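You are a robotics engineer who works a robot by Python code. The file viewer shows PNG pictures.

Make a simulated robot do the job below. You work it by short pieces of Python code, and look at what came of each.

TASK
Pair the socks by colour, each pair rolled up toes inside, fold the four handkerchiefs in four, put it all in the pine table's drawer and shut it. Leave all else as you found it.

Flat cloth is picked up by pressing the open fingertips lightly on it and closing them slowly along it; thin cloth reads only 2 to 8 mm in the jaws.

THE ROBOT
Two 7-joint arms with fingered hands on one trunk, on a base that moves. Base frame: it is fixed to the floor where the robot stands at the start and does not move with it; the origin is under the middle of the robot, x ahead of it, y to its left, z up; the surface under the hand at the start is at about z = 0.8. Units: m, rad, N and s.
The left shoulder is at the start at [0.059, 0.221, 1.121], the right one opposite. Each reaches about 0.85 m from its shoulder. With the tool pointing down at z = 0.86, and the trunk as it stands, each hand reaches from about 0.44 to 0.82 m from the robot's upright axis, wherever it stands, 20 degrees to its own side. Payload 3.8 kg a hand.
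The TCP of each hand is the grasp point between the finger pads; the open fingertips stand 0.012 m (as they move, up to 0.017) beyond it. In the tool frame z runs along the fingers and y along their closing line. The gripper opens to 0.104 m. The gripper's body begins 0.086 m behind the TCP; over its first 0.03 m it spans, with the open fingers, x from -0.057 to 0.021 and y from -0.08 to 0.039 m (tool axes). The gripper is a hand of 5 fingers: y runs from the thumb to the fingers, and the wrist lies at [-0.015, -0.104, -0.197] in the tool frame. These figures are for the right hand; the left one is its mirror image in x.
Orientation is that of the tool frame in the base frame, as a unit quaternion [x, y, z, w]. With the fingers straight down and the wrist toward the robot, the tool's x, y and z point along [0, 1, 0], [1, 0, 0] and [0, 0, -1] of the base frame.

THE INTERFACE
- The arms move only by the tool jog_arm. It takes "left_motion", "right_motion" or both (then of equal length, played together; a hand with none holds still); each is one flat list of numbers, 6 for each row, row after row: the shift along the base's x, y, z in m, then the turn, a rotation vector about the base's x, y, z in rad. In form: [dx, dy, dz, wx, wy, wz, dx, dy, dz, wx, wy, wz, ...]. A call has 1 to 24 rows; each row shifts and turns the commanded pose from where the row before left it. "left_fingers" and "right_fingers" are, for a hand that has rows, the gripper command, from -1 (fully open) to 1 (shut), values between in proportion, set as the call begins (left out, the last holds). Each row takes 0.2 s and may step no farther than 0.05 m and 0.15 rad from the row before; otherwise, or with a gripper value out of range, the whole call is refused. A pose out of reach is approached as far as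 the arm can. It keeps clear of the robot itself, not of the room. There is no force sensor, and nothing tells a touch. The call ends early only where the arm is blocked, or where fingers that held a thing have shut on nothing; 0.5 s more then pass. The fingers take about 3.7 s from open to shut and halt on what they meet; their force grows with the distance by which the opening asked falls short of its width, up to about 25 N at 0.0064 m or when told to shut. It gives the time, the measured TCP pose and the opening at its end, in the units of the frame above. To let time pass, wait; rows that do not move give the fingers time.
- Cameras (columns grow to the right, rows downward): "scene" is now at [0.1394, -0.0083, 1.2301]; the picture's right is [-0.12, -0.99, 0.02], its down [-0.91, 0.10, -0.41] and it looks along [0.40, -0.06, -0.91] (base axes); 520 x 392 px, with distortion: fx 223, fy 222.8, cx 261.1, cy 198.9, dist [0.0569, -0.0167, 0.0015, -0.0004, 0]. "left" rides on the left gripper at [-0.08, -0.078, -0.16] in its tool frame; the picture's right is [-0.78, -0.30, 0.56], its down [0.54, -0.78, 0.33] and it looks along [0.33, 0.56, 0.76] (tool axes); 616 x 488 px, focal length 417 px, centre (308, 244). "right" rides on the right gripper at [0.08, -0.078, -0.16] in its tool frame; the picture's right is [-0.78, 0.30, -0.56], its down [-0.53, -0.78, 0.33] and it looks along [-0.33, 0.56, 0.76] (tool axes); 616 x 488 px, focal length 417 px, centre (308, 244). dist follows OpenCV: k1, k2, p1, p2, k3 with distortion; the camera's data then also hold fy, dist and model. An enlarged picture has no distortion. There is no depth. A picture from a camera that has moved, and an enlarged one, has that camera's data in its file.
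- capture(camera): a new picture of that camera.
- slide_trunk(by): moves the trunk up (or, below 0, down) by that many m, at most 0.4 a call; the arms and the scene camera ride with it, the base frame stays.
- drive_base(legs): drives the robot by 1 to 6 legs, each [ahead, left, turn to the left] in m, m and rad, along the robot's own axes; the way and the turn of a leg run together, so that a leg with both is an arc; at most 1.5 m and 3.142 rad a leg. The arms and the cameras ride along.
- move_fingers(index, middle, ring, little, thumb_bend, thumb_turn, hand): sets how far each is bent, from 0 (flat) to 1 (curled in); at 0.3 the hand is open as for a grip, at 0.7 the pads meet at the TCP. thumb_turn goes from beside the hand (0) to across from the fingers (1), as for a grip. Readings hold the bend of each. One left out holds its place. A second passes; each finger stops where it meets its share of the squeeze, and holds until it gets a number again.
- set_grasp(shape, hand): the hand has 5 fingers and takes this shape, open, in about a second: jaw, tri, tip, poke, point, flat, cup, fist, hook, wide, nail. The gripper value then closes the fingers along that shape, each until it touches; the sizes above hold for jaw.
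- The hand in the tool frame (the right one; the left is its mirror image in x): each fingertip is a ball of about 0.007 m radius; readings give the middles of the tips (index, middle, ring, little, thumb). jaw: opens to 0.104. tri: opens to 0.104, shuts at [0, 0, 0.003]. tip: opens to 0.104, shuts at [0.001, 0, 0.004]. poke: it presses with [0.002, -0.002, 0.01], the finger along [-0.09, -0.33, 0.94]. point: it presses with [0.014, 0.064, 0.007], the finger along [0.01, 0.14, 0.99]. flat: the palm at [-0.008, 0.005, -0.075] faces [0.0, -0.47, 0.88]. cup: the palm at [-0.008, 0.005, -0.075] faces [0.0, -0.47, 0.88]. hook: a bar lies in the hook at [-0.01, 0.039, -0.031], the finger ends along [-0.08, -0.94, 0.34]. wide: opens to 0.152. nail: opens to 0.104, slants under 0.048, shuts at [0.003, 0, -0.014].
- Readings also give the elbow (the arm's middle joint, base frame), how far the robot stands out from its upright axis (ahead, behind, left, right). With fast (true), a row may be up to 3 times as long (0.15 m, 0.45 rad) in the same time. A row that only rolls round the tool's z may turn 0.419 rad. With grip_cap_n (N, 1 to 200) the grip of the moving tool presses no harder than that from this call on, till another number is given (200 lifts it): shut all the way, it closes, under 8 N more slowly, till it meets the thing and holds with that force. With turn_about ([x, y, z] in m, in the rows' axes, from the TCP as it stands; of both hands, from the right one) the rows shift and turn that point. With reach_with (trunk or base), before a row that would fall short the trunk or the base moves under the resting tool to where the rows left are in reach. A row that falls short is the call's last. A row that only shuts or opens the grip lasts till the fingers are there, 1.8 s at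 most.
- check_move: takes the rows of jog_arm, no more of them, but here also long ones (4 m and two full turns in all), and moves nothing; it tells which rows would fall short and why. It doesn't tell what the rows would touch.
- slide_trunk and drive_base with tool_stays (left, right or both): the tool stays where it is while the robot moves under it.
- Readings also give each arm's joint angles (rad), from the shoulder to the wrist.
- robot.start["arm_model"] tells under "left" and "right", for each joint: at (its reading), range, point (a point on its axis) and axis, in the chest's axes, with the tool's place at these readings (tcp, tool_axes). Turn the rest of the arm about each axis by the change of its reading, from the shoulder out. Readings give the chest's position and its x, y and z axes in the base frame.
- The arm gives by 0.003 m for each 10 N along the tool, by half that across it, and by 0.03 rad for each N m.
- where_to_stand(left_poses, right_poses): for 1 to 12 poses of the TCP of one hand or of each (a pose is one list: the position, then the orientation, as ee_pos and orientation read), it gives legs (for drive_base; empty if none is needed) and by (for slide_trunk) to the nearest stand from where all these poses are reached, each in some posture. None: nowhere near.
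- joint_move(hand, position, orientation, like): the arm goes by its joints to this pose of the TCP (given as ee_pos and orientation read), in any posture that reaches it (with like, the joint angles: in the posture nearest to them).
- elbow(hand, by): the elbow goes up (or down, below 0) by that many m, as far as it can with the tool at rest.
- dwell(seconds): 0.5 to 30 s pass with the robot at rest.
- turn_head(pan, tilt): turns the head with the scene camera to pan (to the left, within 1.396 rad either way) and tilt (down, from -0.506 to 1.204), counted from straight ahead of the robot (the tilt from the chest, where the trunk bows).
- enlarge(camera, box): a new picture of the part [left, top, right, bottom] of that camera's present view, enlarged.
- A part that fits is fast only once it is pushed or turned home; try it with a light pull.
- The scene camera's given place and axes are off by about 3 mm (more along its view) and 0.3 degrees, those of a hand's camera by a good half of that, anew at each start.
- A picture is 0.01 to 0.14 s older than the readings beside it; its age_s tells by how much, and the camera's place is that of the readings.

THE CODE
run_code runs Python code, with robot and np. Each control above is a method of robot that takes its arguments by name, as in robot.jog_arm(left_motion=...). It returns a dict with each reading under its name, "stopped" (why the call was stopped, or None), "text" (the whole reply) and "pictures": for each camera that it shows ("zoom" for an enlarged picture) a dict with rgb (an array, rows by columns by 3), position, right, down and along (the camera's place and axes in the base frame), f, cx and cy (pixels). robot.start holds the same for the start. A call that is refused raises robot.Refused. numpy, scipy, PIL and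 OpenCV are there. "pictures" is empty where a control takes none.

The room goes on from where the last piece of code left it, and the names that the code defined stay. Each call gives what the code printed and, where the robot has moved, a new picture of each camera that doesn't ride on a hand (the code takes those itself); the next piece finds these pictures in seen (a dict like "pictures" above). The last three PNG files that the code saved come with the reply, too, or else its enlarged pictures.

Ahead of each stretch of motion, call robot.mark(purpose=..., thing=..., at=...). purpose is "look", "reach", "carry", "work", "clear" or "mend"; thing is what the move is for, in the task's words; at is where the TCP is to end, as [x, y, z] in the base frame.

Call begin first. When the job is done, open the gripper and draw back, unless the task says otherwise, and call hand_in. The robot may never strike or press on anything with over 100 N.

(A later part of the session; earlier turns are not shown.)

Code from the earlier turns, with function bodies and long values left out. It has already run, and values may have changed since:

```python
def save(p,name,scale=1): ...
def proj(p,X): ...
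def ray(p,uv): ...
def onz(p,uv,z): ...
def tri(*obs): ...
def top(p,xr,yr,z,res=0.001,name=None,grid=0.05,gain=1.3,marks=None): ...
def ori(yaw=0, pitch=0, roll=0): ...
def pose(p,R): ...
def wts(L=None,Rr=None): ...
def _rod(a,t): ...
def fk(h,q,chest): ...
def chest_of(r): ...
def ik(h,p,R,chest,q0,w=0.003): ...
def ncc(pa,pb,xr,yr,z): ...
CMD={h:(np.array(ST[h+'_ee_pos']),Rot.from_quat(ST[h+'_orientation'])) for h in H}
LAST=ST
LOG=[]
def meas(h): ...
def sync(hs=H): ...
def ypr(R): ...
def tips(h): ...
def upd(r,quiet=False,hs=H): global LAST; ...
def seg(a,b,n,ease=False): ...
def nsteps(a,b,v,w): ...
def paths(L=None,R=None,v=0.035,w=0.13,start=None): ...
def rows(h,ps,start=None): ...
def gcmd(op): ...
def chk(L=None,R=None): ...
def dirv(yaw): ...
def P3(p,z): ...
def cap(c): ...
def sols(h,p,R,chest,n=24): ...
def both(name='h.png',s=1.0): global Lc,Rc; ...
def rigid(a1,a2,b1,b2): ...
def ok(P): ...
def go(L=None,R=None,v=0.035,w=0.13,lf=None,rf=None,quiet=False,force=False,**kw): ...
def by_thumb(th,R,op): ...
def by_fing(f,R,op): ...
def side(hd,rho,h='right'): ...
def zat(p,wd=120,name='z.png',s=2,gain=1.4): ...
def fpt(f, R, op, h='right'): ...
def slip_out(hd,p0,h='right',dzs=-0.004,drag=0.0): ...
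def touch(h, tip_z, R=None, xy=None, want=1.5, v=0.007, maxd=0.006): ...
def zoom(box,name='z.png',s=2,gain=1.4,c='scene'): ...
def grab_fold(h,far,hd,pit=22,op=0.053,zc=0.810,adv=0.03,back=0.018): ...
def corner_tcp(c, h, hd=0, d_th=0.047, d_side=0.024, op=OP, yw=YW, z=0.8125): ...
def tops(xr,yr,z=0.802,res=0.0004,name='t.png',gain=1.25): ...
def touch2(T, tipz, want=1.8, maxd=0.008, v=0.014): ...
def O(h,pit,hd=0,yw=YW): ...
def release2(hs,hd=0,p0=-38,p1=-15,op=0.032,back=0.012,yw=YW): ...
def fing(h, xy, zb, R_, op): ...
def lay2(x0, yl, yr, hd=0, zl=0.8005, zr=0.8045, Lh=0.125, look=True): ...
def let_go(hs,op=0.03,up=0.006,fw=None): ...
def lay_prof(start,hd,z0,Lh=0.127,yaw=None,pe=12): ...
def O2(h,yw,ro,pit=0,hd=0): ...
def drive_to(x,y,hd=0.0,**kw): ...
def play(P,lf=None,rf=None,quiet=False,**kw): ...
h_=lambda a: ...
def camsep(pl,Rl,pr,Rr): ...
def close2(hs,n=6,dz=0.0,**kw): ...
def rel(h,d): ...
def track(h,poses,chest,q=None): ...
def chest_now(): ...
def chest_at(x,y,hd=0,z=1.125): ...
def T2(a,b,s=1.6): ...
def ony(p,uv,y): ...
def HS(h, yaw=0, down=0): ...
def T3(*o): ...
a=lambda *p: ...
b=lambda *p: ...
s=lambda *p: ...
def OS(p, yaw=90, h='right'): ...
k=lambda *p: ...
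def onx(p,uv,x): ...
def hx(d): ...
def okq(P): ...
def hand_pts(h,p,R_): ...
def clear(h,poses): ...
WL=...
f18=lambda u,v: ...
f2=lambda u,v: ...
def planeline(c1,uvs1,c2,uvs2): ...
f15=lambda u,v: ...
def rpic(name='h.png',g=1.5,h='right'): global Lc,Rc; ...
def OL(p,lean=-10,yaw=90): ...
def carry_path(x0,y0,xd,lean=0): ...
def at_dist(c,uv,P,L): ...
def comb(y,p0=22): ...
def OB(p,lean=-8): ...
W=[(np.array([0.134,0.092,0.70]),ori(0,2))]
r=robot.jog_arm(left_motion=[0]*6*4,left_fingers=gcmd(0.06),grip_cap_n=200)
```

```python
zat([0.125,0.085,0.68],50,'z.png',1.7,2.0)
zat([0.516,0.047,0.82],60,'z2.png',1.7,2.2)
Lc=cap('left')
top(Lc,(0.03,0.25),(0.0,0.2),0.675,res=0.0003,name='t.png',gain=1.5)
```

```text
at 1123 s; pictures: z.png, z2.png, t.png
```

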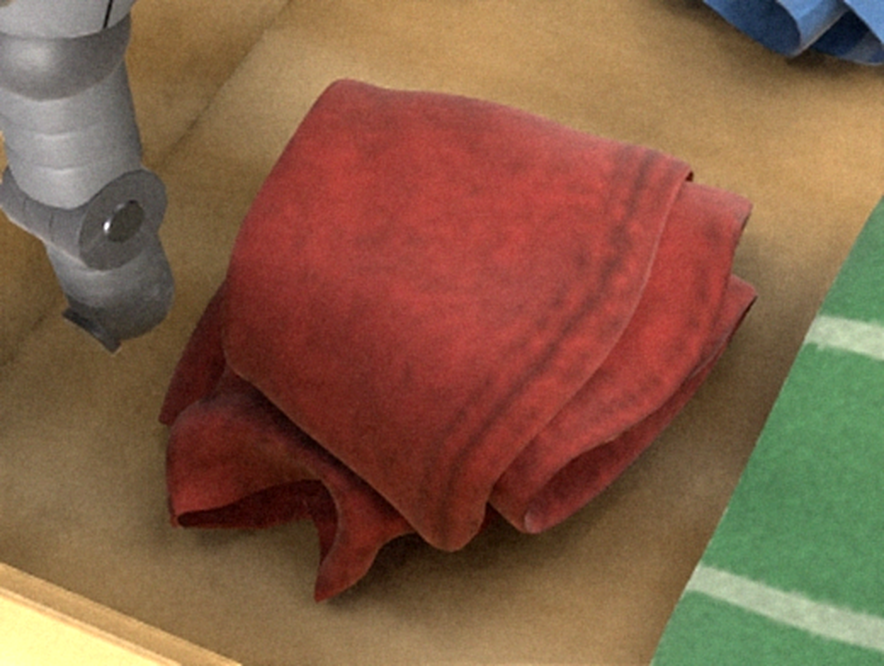

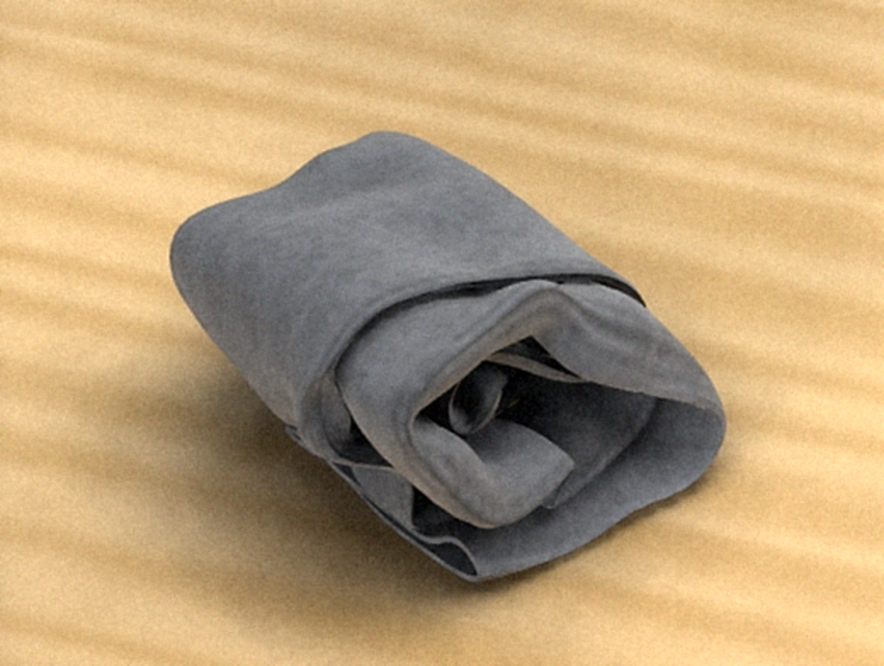

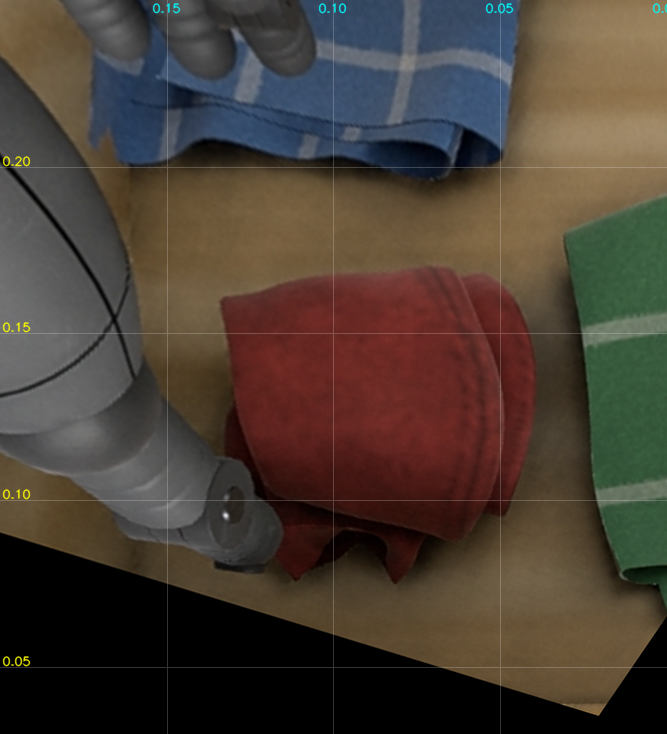

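```python
D=np.array([0.011,0.112,0])
for pit in (-2,-5,-8):
    Rg=ori(-33,pit)
    W=[(np.array([0.17,0.07,0.86]),ori(-5,0)),(np.array([0.44,0.06,0.90])-D,ori(-30,pit)),(np.array([0.505,0.044,0.875])-D,Rg),(np.array([0.512,0.04,0.813])-D,Rg)]
    print(pit,okq({'left':W}))
sc=cap('scene')
z=robot.enlarge(camera='scene',box=[215,75,295,135])['pictures']
Z=list(z.values())[0]
top(Z,(0.42,0.62),(-0.05,0.15),0.825,res=0.0003,name='t.png',gain=2.0,marks=[(0.512,0.04)])
```

```text
-2 (True, 'every row is in reach\nleft fingertips at the last pose, as now bent (base frame): [[0.542, -0.107, 0.811], [0.551, -0.093, 0.811], [0.561, -0.08, 0.815], [0.568, -0.065, 0.832], [0.456, -0.044, 0.809]]')
-5 (True, 'every row is in reach\nleft fingertips at the last pose, as now bent (base frame): [[0.542, -0.107, 0.814], [0.551, -0.093, 0.814], [0.561, -0.08, 0.818], [0.567, -0.065, 0.835], [0.456, -0.044, 0.806]]')
-8 (True, 'every row is in reach\nleft fingertips at the last pose, as now bent (base frame): [[0.542, -0.107, 0.817], [0.551, -0.093, 0.817], [0.56, -0.079, 0.821], [0.566, -0.064, 0.837], [0.456, -0.044, 0.803]]')
at 1123 s; pictures: scene, t.png
```

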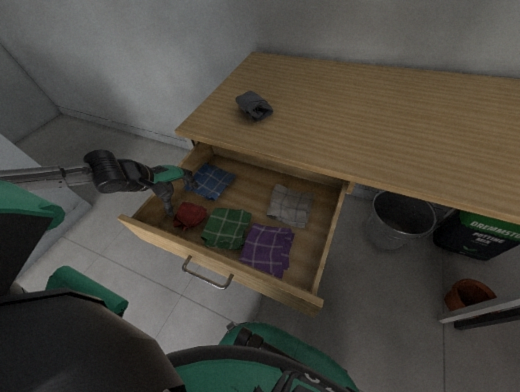

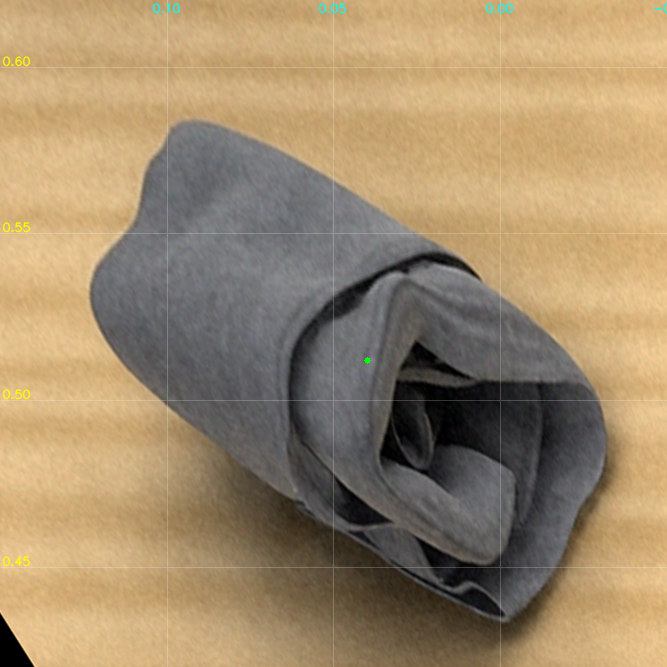

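```python
robot.mark(purpose="reach",thing="grey pair of socks",at=[0.512,0.04,0.813])
W=[(np.array([0.16,0.075,0.84]),ori(-3,1)),(np.array([0.28,0.01,0.90]),ori(-18,-1)),(np.array([0.46,-0.05,0.905]),ori(-33,-2))]
print(clear('left',W))
go(L=W,v=0.04,quiet=True)
drive_to(-0.217,-0.222)
sync()
print(CMD['left'][0],LAST['robot x, y, heading'])
rpic('h.png',1.6,'left')
top(Lc,(0.42,0.62),(-0.05,0.15),0.825,res=0.0003,name='t.png',gain=1.5,marks=[(0.512,0.04)])
```

```text
[('lwall', 0.071), ('top', 0.09), ('top', 0.093)]
L [0.4688 0.0615 0.9044] ypr [-33.2  -1.7  -0.2] err mm [0. 0. 0.] op 0.0919 tipz [0.8953 0.8944 0.8991 0.9159 0.8927]
R [ 0.1881 -0.5613  0.9608] ypr [-5.3 -0.2  0.1] err mm [0. 0. 0.] op 0.0531 tipz [0.9498 0.9499 0.9533 0.9655 0.9508]
t 1127.8 base [-0.2147, -0.2243, 0.001] chest [-0.1936, -0.22, 1.1262]
[0.4688 0.0615 0.9044] [-0.2147, -0.2243, 0.001]
at 1128 s; pictures: scene, h.png, t.png
```

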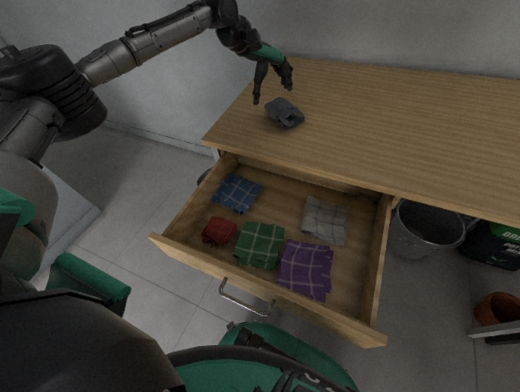

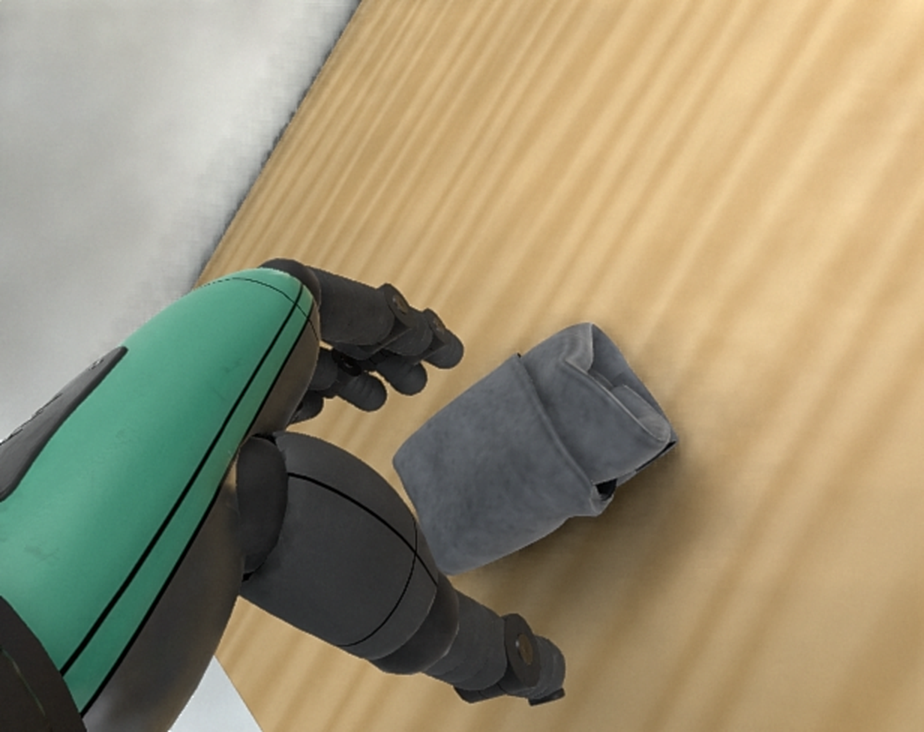

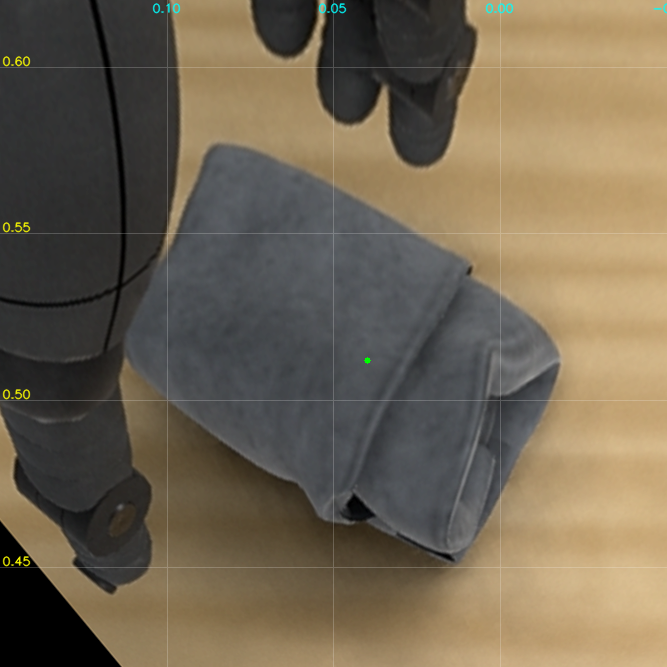

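```python
Rg=ori(-29,-1)
W=[(np.array([0.511,0.045,0.868]),Rg),(np.array([0.512,0.045,0.83]),Rg)]
go(L=W,v=0.025,quiet=True)
go(L=[(np.array([0.512,0.045,0.8135]),Rg)],v=0.01)
rpic('h.png',1.6,'left')
zat([0.514,0.047,0.82],70,'z.png',1.5,2.2)
```

```text
L [0.5121 0.044  0.8144] ypr [-28.9  -1.    0.1] err mm [ 0.1 -1.   0.9] op 0.0919 tipz [0.8046 0.8037 0.8085 0.8254 0.8034]
t 1130.0 base [-0.2148, -0.2248, 0.001] chest [-0.1941, -0.2222, 1.1263]
at 1130 s; pictures: scene, h.png, z.png
```

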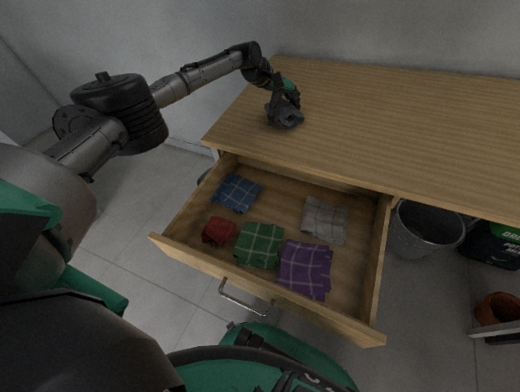

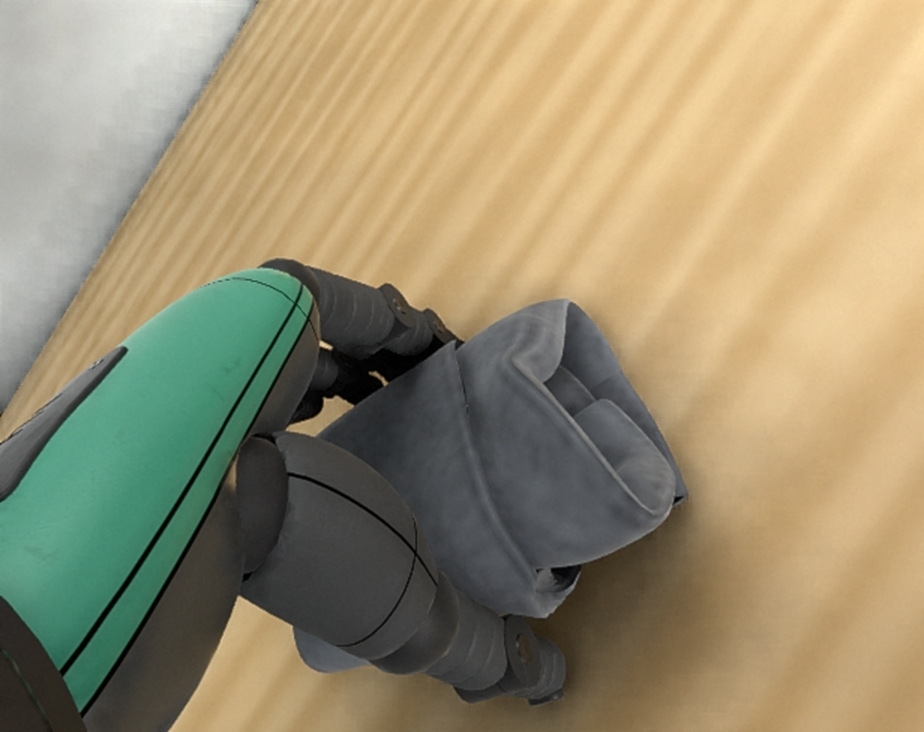

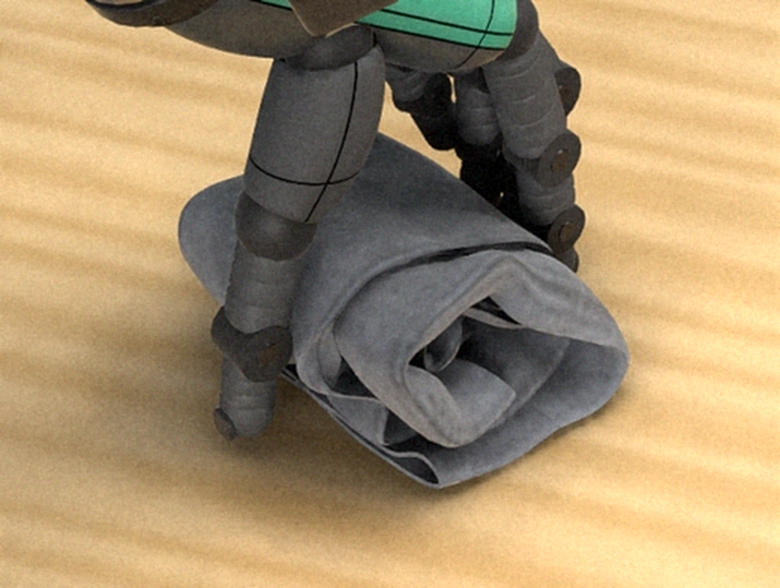

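```python
pg=np.array([0.512,0.045,0.8135])+0.006*np.array([0.485,0.875,0])
go(L=[(pg,Rg)],v=0.003,lf=gcmd(0.03))
rpic('h.png',1.6,'left')
zat([0.514,0.047,0.82],70,'z.png',1.5,2.2)
print(LAST['left_opening'],LAST['left_bend'])
```

```text
L [0.515  0.0484 0.814 ] ypr [-28.9  -1.    0.1] err mm [ 0.1 -1.8  0.5] op 0.0383 tipz [0.8033 0.8036 0.8077 0.8189 0.8037]
t 1131.0 base [-0.2148, -0.2248, 0.001] chest [-0.1941, -0.2222, 1.1263]
0.0383 [0.54, 0.56, 0.57, 0.56, 0.5, 1.0]
at 1132 s; pictures: scene, h.png, z.png
```

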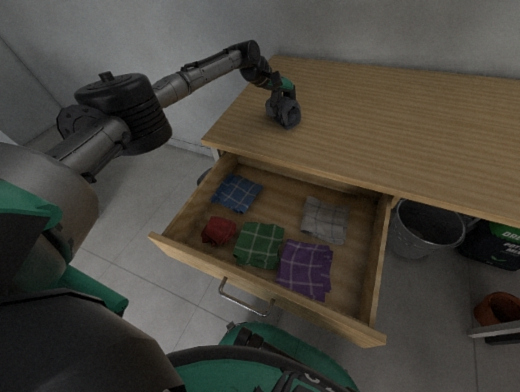

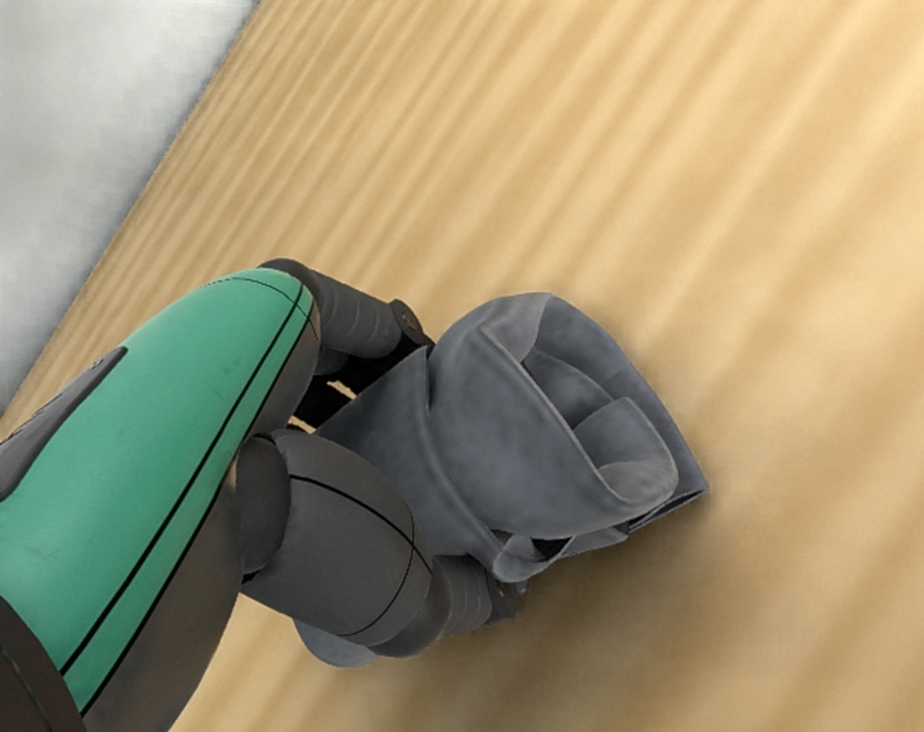

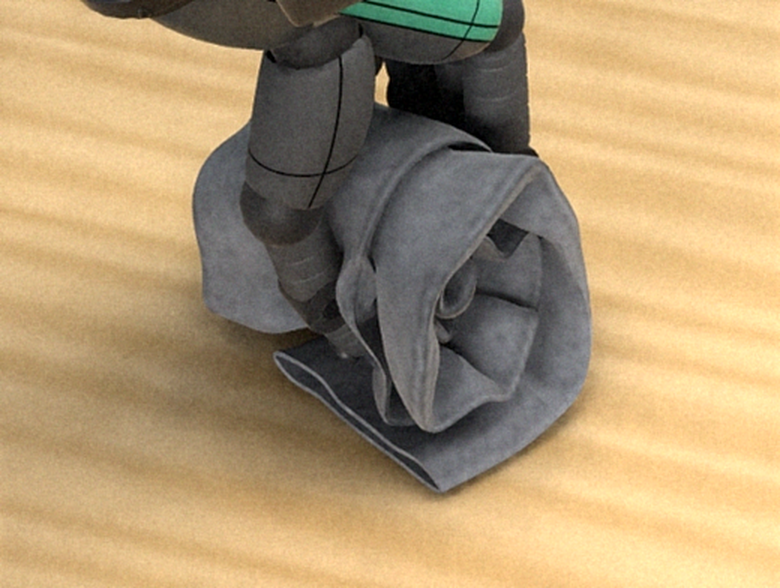

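```python
r=robot.capture(camera='left')
print({k:r[k] for k in r if k.startswith('left_') and 'joint' not in k})
zat([0.50,0.055,0.81],45,'z.png',1.8,2.6)
```

```text
{}
at 1133 s; pictures: z.png
```

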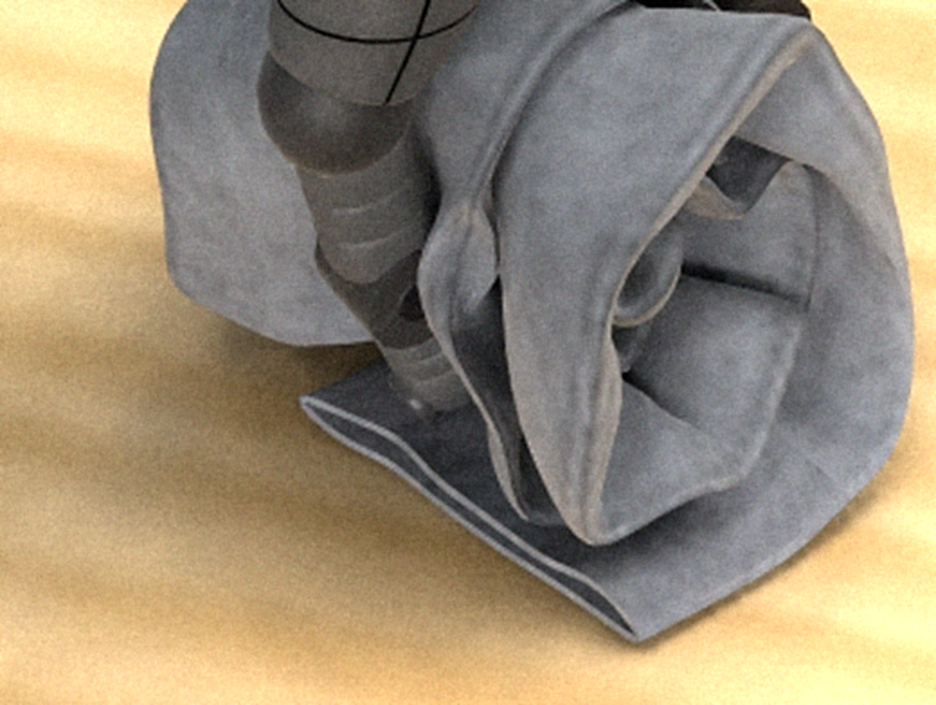

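```python
r=robot.jog_arm(left_motion=[0]*6,left_fingers=gcmd(0.02)); upd(r,True)
print(LAST['left_opening'],LAST['left_bend'])
zat([0.514,0.047,0.82],70,'z0.png',1.3,2.2)
robot.mark(purpose="carry",thing="grey pair of socks",at=[0.268,-0.04,0.68])
p,R=CMD['left']
go(L=[(p+np.array([0,0,0.035]),R)],v=0.012)
rpic('h.png',1.6,'left')
zat([0.514,0.047,0.84],80,'z.png',1.5,2.2)
print(LAST['left_opening'],LAST['left_bend'])
```

```text
0.0203 [0.62, 0.63, 0.63, 0.63, 0.62, 1.0]
L [0.5145 0.0487 0.8493] ypr [-28.9  -1.    0.1] err mm [-0.4 -1.5  0.8] op 0.0197 tipz [0.8385 0.8384 0.8421 0.8552 0.8393]
t 1134.3 base [-0.2148, -0.2248, 0.001] chest [-0.1945, -0.2221, 1.1269]
0.0197 [0.62, 0.63, 0.62, 0.62, 0.63, 1.0]
at 1135 s; pictures: scene, z0.png, h.png, z.png
```

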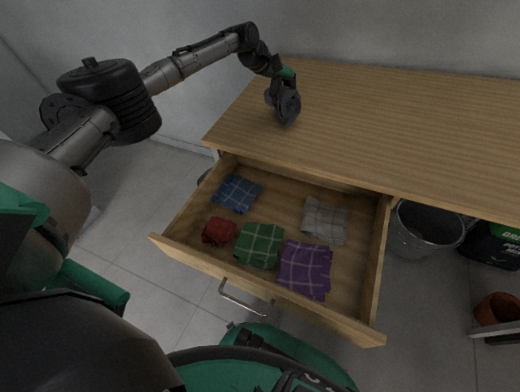

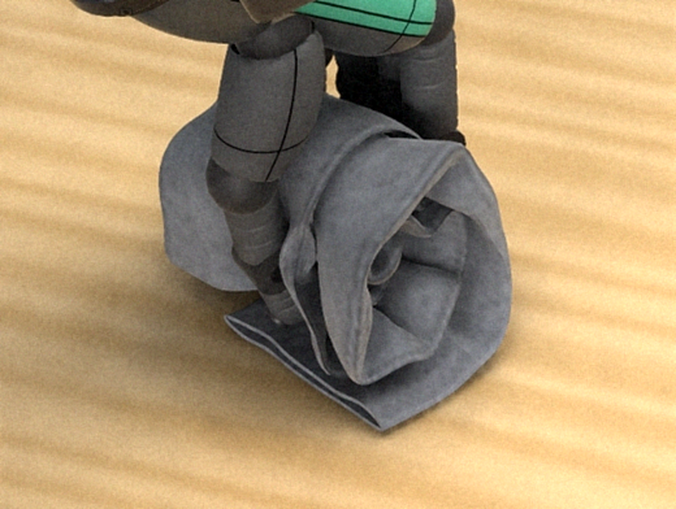

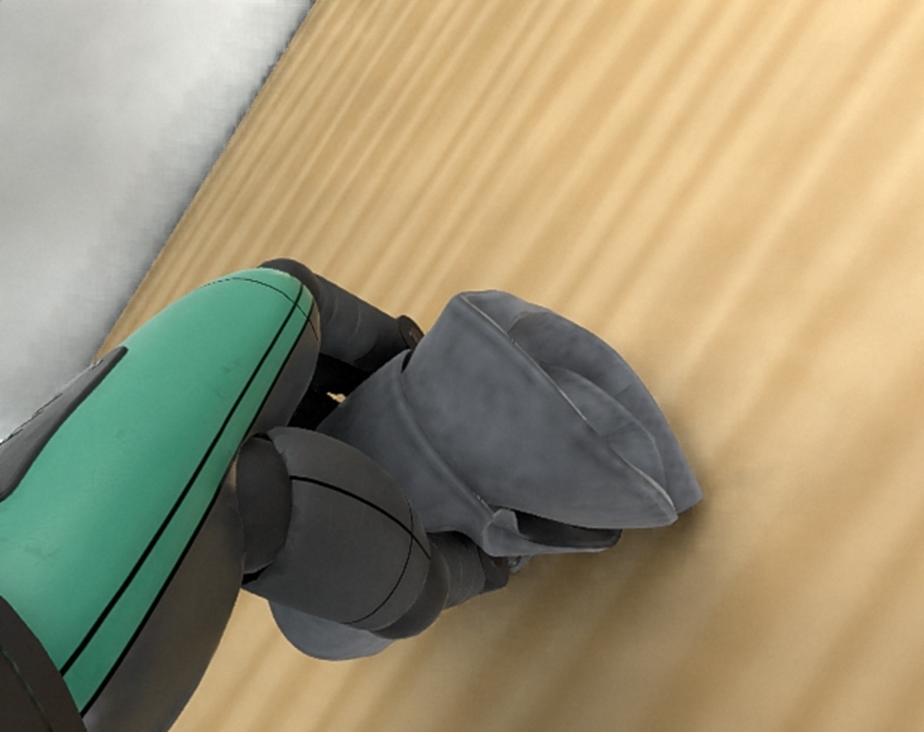

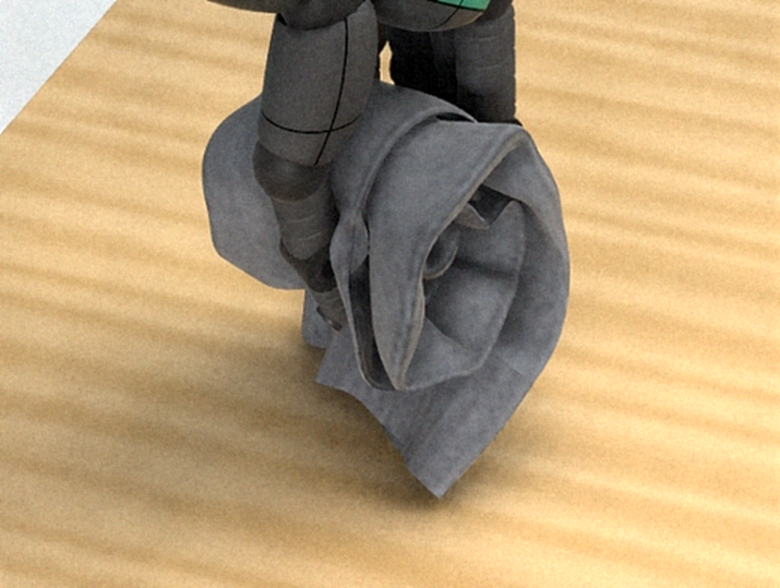

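```python
W=[(np.array([0.49,0.04,0.89]),ori(-26,-2)),(np.array([0.30,-0.025,0.885]),ori(-4,-4)),(np.array([0.25,-0.036,0.85]),ori(0,-5)),(np.array([0.245,-0.036,0.745]),ori(0,-5))]
W2=[(np.array([0.248,-0.036,0.71]),ori(0,-5)),(np.array([0.262,-0.036,0.69]),ori(0,-5)),(np.array([0.272,-0.036,0.679]),ori(0,-5))]
print(clear('left',W+W2)); print(okq({'left':W+W2}))
```

```text
[('top', 0.078), ('top', 0.076), ('top', 0.064), ('top', 0.045), ('top', 0.041), ('top', 0.035), ('top', 0.027)]
(True, 'every row is in reach\nleft fingertips at the last pose, as now bent (base frame): [[0.289, -0.044, 0.678], [0.289, -0.026, 0.678], [0.289, -0.009, 0.682], [0.291, 0.005, 0.694], [0.254, -0.037, 0.675]]')
at 1135 s; pictures: scene
```

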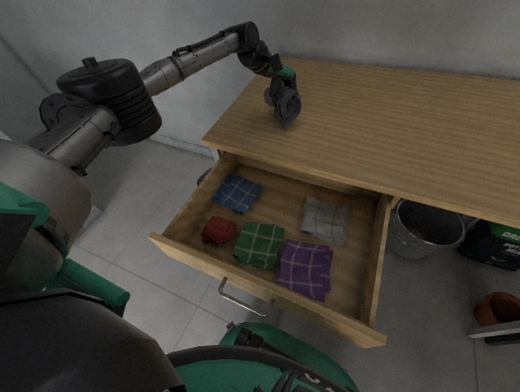

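```python
W=[(np.array([0.50,0.044,0.89]),ori(-27,-2)),(np.array([0.30,-0.025,0.885]),ori(-4,-4)),(np.array([0.255,-0.036,0.85]),ori(0,-5)),(np.array([0.25,-0.036,0.735]),ori(0,-5))]
go(L=W,v=0.025,lf=gcmd(0.015))
rpic('h.png',1.6,'left')
zat([0.25,-0.036,0.71],120,'z.png',1.7,2.2)
print(LAST['left_opening'],LAST['left_bend'])
```

```text
L [ 0.2496 -0.0378  0.7349] ypr [ 0.1 -4.9 -0. ] err mm [-0.4 -1.8 -0.1] op 0.011 tipz [0.7255 0.725  0.7277 0.7406 0.7224]
t 1139.4 base [-0.2148, -0.2248, 0.001] chest [-0.1935, -0.2219, 1.126]
0.011 [0.63, 0.65, 0.69, 0.7, 0.66, 1.0]
at 1140 s; pictures: scene, h.png, z.png
```

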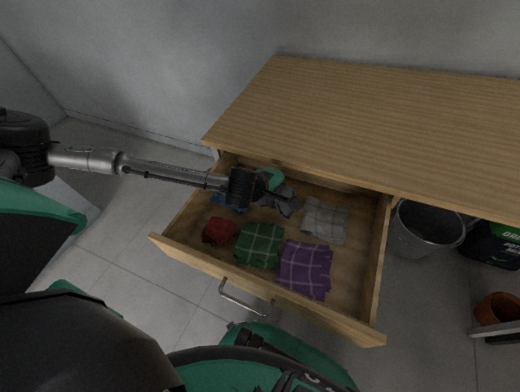

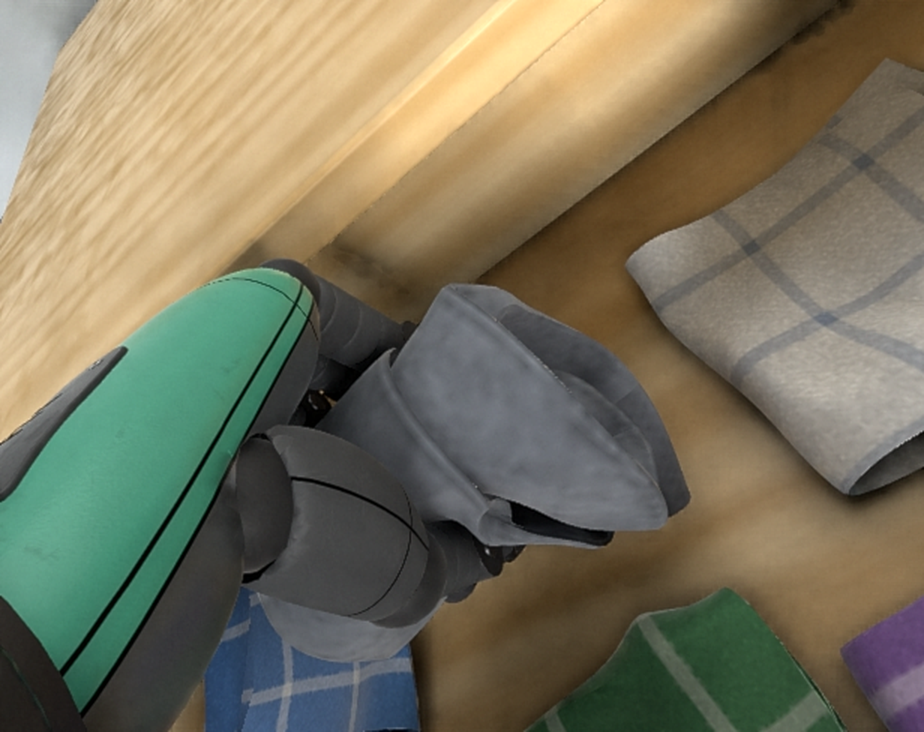

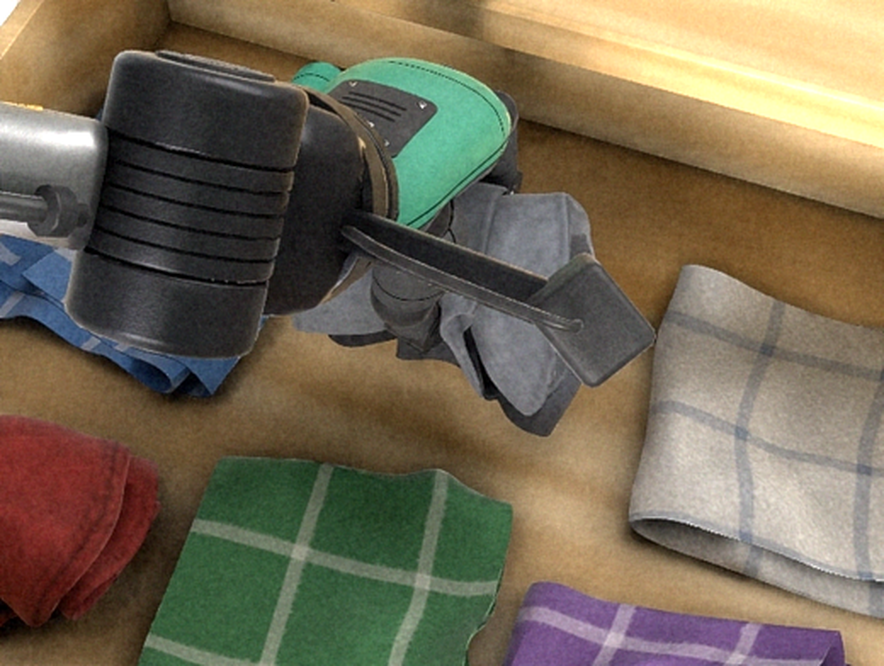

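```python
W2=[(np.array([0.25,-0.034,0.714]),ori(0,-5)),(np.array([0.268,-0.034,0.695]),ori(0,-5)),(np.array([0.279,-0.034,0.679]),ori(0,-5))]
print(clear('left',W2))
go(L=W2,v=0.012)
rpic('h.png',1.6,'left')
zat([0.27,-0.036,0.68],100,'z.png',1.7,2.4)
print(LAST['left_opening'],LAST['left_bend'])
```

```text
[('top', 0.039), ('top', 0.027), ('top', 0.02)]
L [ 0.279  -0.0355  0.6793] ypr [ 0.1 -4.7 -0. ] err mm [ 0.  -1.5  0.3] op 0.011 tipz [0.6698 0.6694 0.6721 0.685  0.6669]
t 1141.8 base [-0.2148, -0.2248, 0.001] chest [-0.1936, -0.2221, 1.1263]
0.011 [0.64, 0.65, 0.69, 0.7, 0.66, 1.0]
at 1142 s; pictures: scene, h.png, z.png
```

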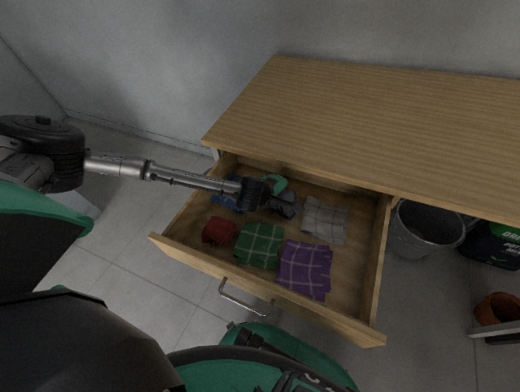

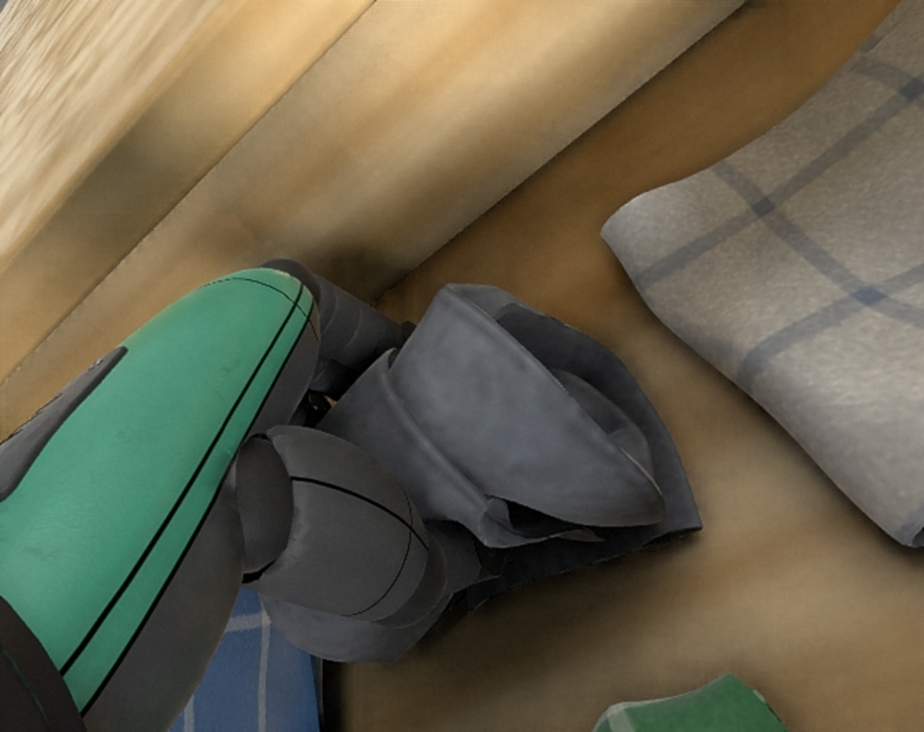

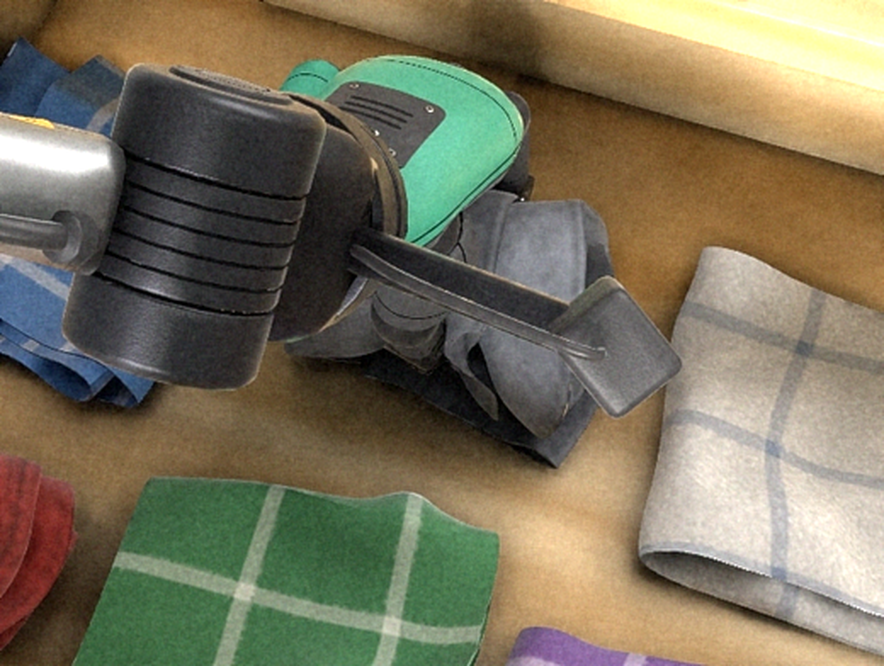

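```python
robot.mark(purpose="clear",thing="grey pair of socks",at=[0.22,-0.034,0.80])
go(L=[(np.array([0.274,-0.034,0.686]),ori(0,-6))],v=0.0012,lf=gcmd(0.085),quiet=True)
print(LAST['left_opening'])
rpic('h0.png',1.6,'left')
W=[(np.array([0.268,-0.034,0.715]),ori(0,-11)),(np.array([0.245,-0.034,0.745]),ori(0,-12)),(np.array([0.215,-0.03,0.79]),ori(0,-14))]
print(clear('left',W))
go(L=W,v=0.018)
rpic('h.png',1.6,'left')
zat([0.27,-0.036,0.68],100,'z.png',1.7,2.4)
```

```text
0.0861
[('top', 0.028), ('top', 0.054), ('top', 0.082)]
L [ 0.2144 -0.0319  0.7908] ypr [ -0.  -14.    0.2] err mm [-0.6 -1.9  0.8] op 0.0861 tipz [0.7916 0.7915 0.7965 0.8107 0.7688]
t 1145.9 base [-0.2148, -0.2248, 0.001] chest [-0.1944, -0.222, 1.1263]
at 1146 s; pictures: scene, h0.png, h.png, z.png
```

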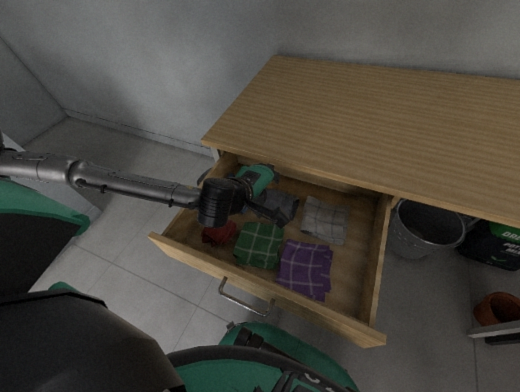

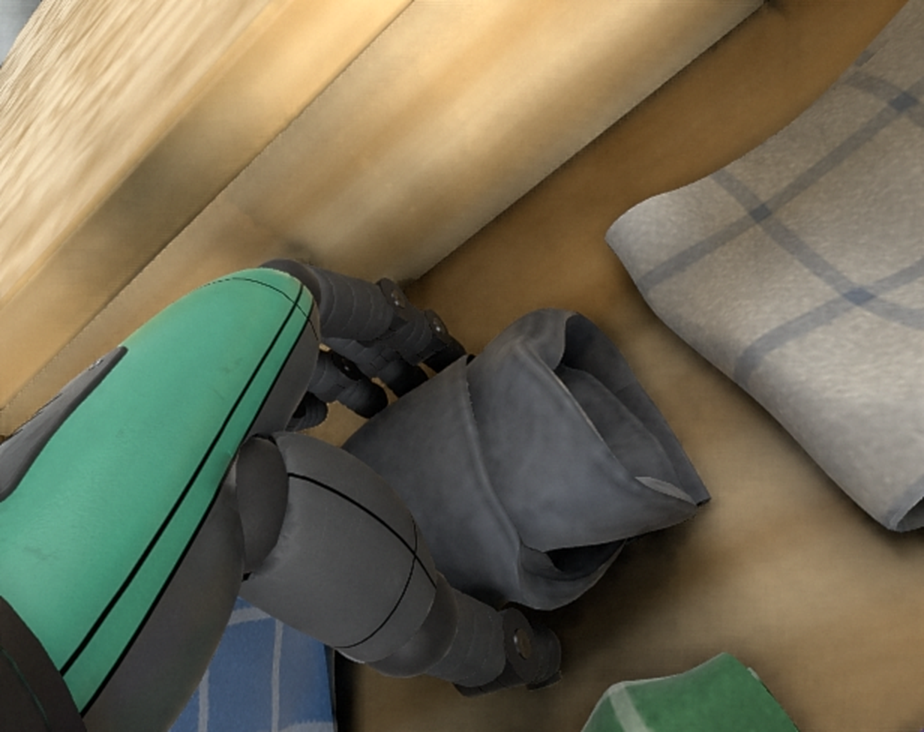

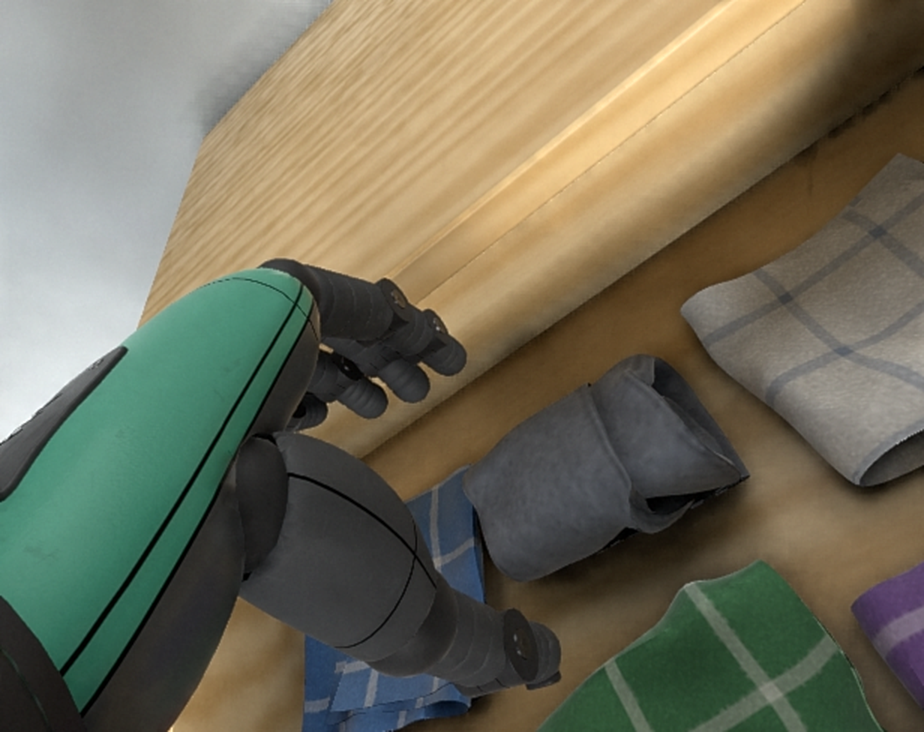

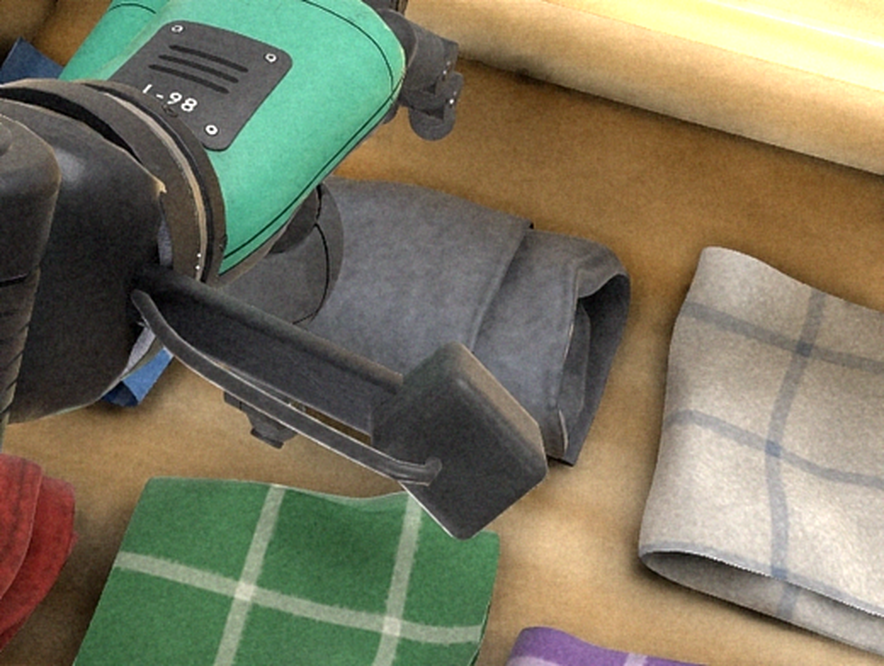

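```python
print(hx(0),hx(0.32))
print([(np.round(p,3)) for p,R in WL])
import os,glob
print(len(glob.glob('*.png')),sorted(glob.glob('*'))[:100])
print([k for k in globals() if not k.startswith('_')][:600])
```

```text
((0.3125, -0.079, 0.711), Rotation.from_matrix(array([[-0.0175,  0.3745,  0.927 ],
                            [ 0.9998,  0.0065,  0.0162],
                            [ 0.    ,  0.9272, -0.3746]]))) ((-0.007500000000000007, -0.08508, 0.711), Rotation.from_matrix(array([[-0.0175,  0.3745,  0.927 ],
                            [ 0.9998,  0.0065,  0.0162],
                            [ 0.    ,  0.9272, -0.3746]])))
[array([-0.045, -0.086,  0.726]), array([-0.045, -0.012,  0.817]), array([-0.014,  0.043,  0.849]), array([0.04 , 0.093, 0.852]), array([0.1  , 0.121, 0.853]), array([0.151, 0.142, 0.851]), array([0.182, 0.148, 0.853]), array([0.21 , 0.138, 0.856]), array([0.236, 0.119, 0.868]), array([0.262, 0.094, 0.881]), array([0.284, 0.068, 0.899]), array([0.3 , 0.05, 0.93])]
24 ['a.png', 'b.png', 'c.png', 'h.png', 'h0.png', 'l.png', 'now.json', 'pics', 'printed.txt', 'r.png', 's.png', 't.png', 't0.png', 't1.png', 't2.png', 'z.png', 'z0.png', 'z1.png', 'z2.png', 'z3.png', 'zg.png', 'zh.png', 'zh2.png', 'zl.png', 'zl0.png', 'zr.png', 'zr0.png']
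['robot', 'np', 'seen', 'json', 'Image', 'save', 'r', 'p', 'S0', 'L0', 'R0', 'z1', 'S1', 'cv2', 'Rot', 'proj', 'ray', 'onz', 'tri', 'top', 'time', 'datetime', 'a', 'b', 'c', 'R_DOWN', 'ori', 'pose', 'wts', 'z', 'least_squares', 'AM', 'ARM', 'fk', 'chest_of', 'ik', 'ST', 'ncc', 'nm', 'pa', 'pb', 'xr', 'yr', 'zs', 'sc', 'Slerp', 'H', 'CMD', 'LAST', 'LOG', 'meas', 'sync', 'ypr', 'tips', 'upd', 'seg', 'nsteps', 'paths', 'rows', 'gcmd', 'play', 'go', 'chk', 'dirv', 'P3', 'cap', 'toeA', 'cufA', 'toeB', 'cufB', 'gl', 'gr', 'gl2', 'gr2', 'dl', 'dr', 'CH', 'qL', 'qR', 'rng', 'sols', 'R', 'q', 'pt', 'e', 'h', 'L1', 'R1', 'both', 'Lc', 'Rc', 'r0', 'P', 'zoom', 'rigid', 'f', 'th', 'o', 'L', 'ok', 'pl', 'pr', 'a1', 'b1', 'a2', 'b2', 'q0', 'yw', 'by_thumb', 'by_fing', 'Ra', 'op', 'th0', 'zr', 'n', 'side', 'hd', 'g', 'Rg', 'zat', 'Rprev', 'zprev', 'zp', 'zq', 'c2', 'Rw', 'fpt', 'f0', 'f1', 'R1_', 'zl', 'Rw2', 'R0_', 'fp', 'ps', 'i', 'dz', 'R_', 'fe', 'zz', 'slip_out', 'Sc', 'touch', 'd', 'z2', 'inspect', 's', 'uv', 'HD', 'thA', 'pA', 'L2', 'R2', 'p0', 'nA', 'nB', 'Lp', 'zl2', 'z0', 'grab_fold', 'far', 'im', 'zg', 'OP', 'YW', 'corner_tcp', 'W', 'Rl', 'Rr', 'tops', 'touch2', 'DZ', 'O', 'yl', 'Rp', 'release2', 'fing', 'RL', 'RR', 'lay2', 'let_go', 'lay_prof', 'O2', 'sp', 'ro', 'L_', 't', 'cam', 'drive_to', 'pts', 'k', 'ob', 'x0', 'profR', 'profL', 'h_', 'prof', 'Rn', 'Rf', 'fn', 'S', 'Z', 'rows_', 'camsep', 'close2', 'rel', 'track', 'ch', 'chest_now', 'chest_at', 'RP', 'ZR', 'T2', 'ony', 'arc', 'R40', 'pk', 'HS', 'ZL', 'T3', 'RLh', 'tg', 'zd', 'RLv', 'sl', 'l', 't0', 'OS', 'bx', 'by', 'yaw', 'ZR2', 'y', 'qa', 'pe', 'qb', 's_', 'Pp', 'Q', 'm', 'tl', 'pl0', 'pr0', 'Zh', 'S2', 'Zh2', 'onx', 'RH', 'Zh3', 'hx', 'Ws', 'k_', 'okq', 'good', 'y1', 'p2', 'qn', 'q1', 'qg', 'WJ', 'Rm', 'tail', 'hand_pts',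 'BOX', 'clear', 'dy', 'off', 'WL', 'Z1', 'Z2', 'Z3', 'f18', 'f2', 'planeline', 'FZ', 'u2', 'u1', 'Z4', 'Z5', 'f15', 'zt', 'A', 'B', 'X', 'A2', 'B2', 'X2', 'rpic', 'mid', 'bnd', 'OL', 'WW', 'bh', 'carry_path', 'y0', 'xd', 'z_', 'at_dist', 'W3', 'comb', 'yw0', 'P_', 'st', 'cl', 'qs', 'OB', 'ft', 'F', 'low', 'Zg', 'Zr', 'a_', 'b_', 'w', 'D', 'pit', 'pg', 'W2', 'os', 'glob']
at 1146 s; pictures: none, as the robot has not moved
```

```python
print(type(LOG),len(LOG))
print(LOG[-1] if len(LOG) else None)
```

```text
<class 'list'> 1046
('right', 0.0531, 'fingers', array([[ 0.0062,  0.0242,  0.0041],
       [-0.0109,  0.0246,  0.004 ],
       [-0.0266,  0.0247,  0.0006],
       [-0.042 ,  0.0254, -0.0117],
       [-0.0023, -0.0429,  0.0028]]), [0.57, 0.57, 0.57, 0.57, 0.44, 1.0])
at 1146 s; pictures: none, as the robot has not moved
```

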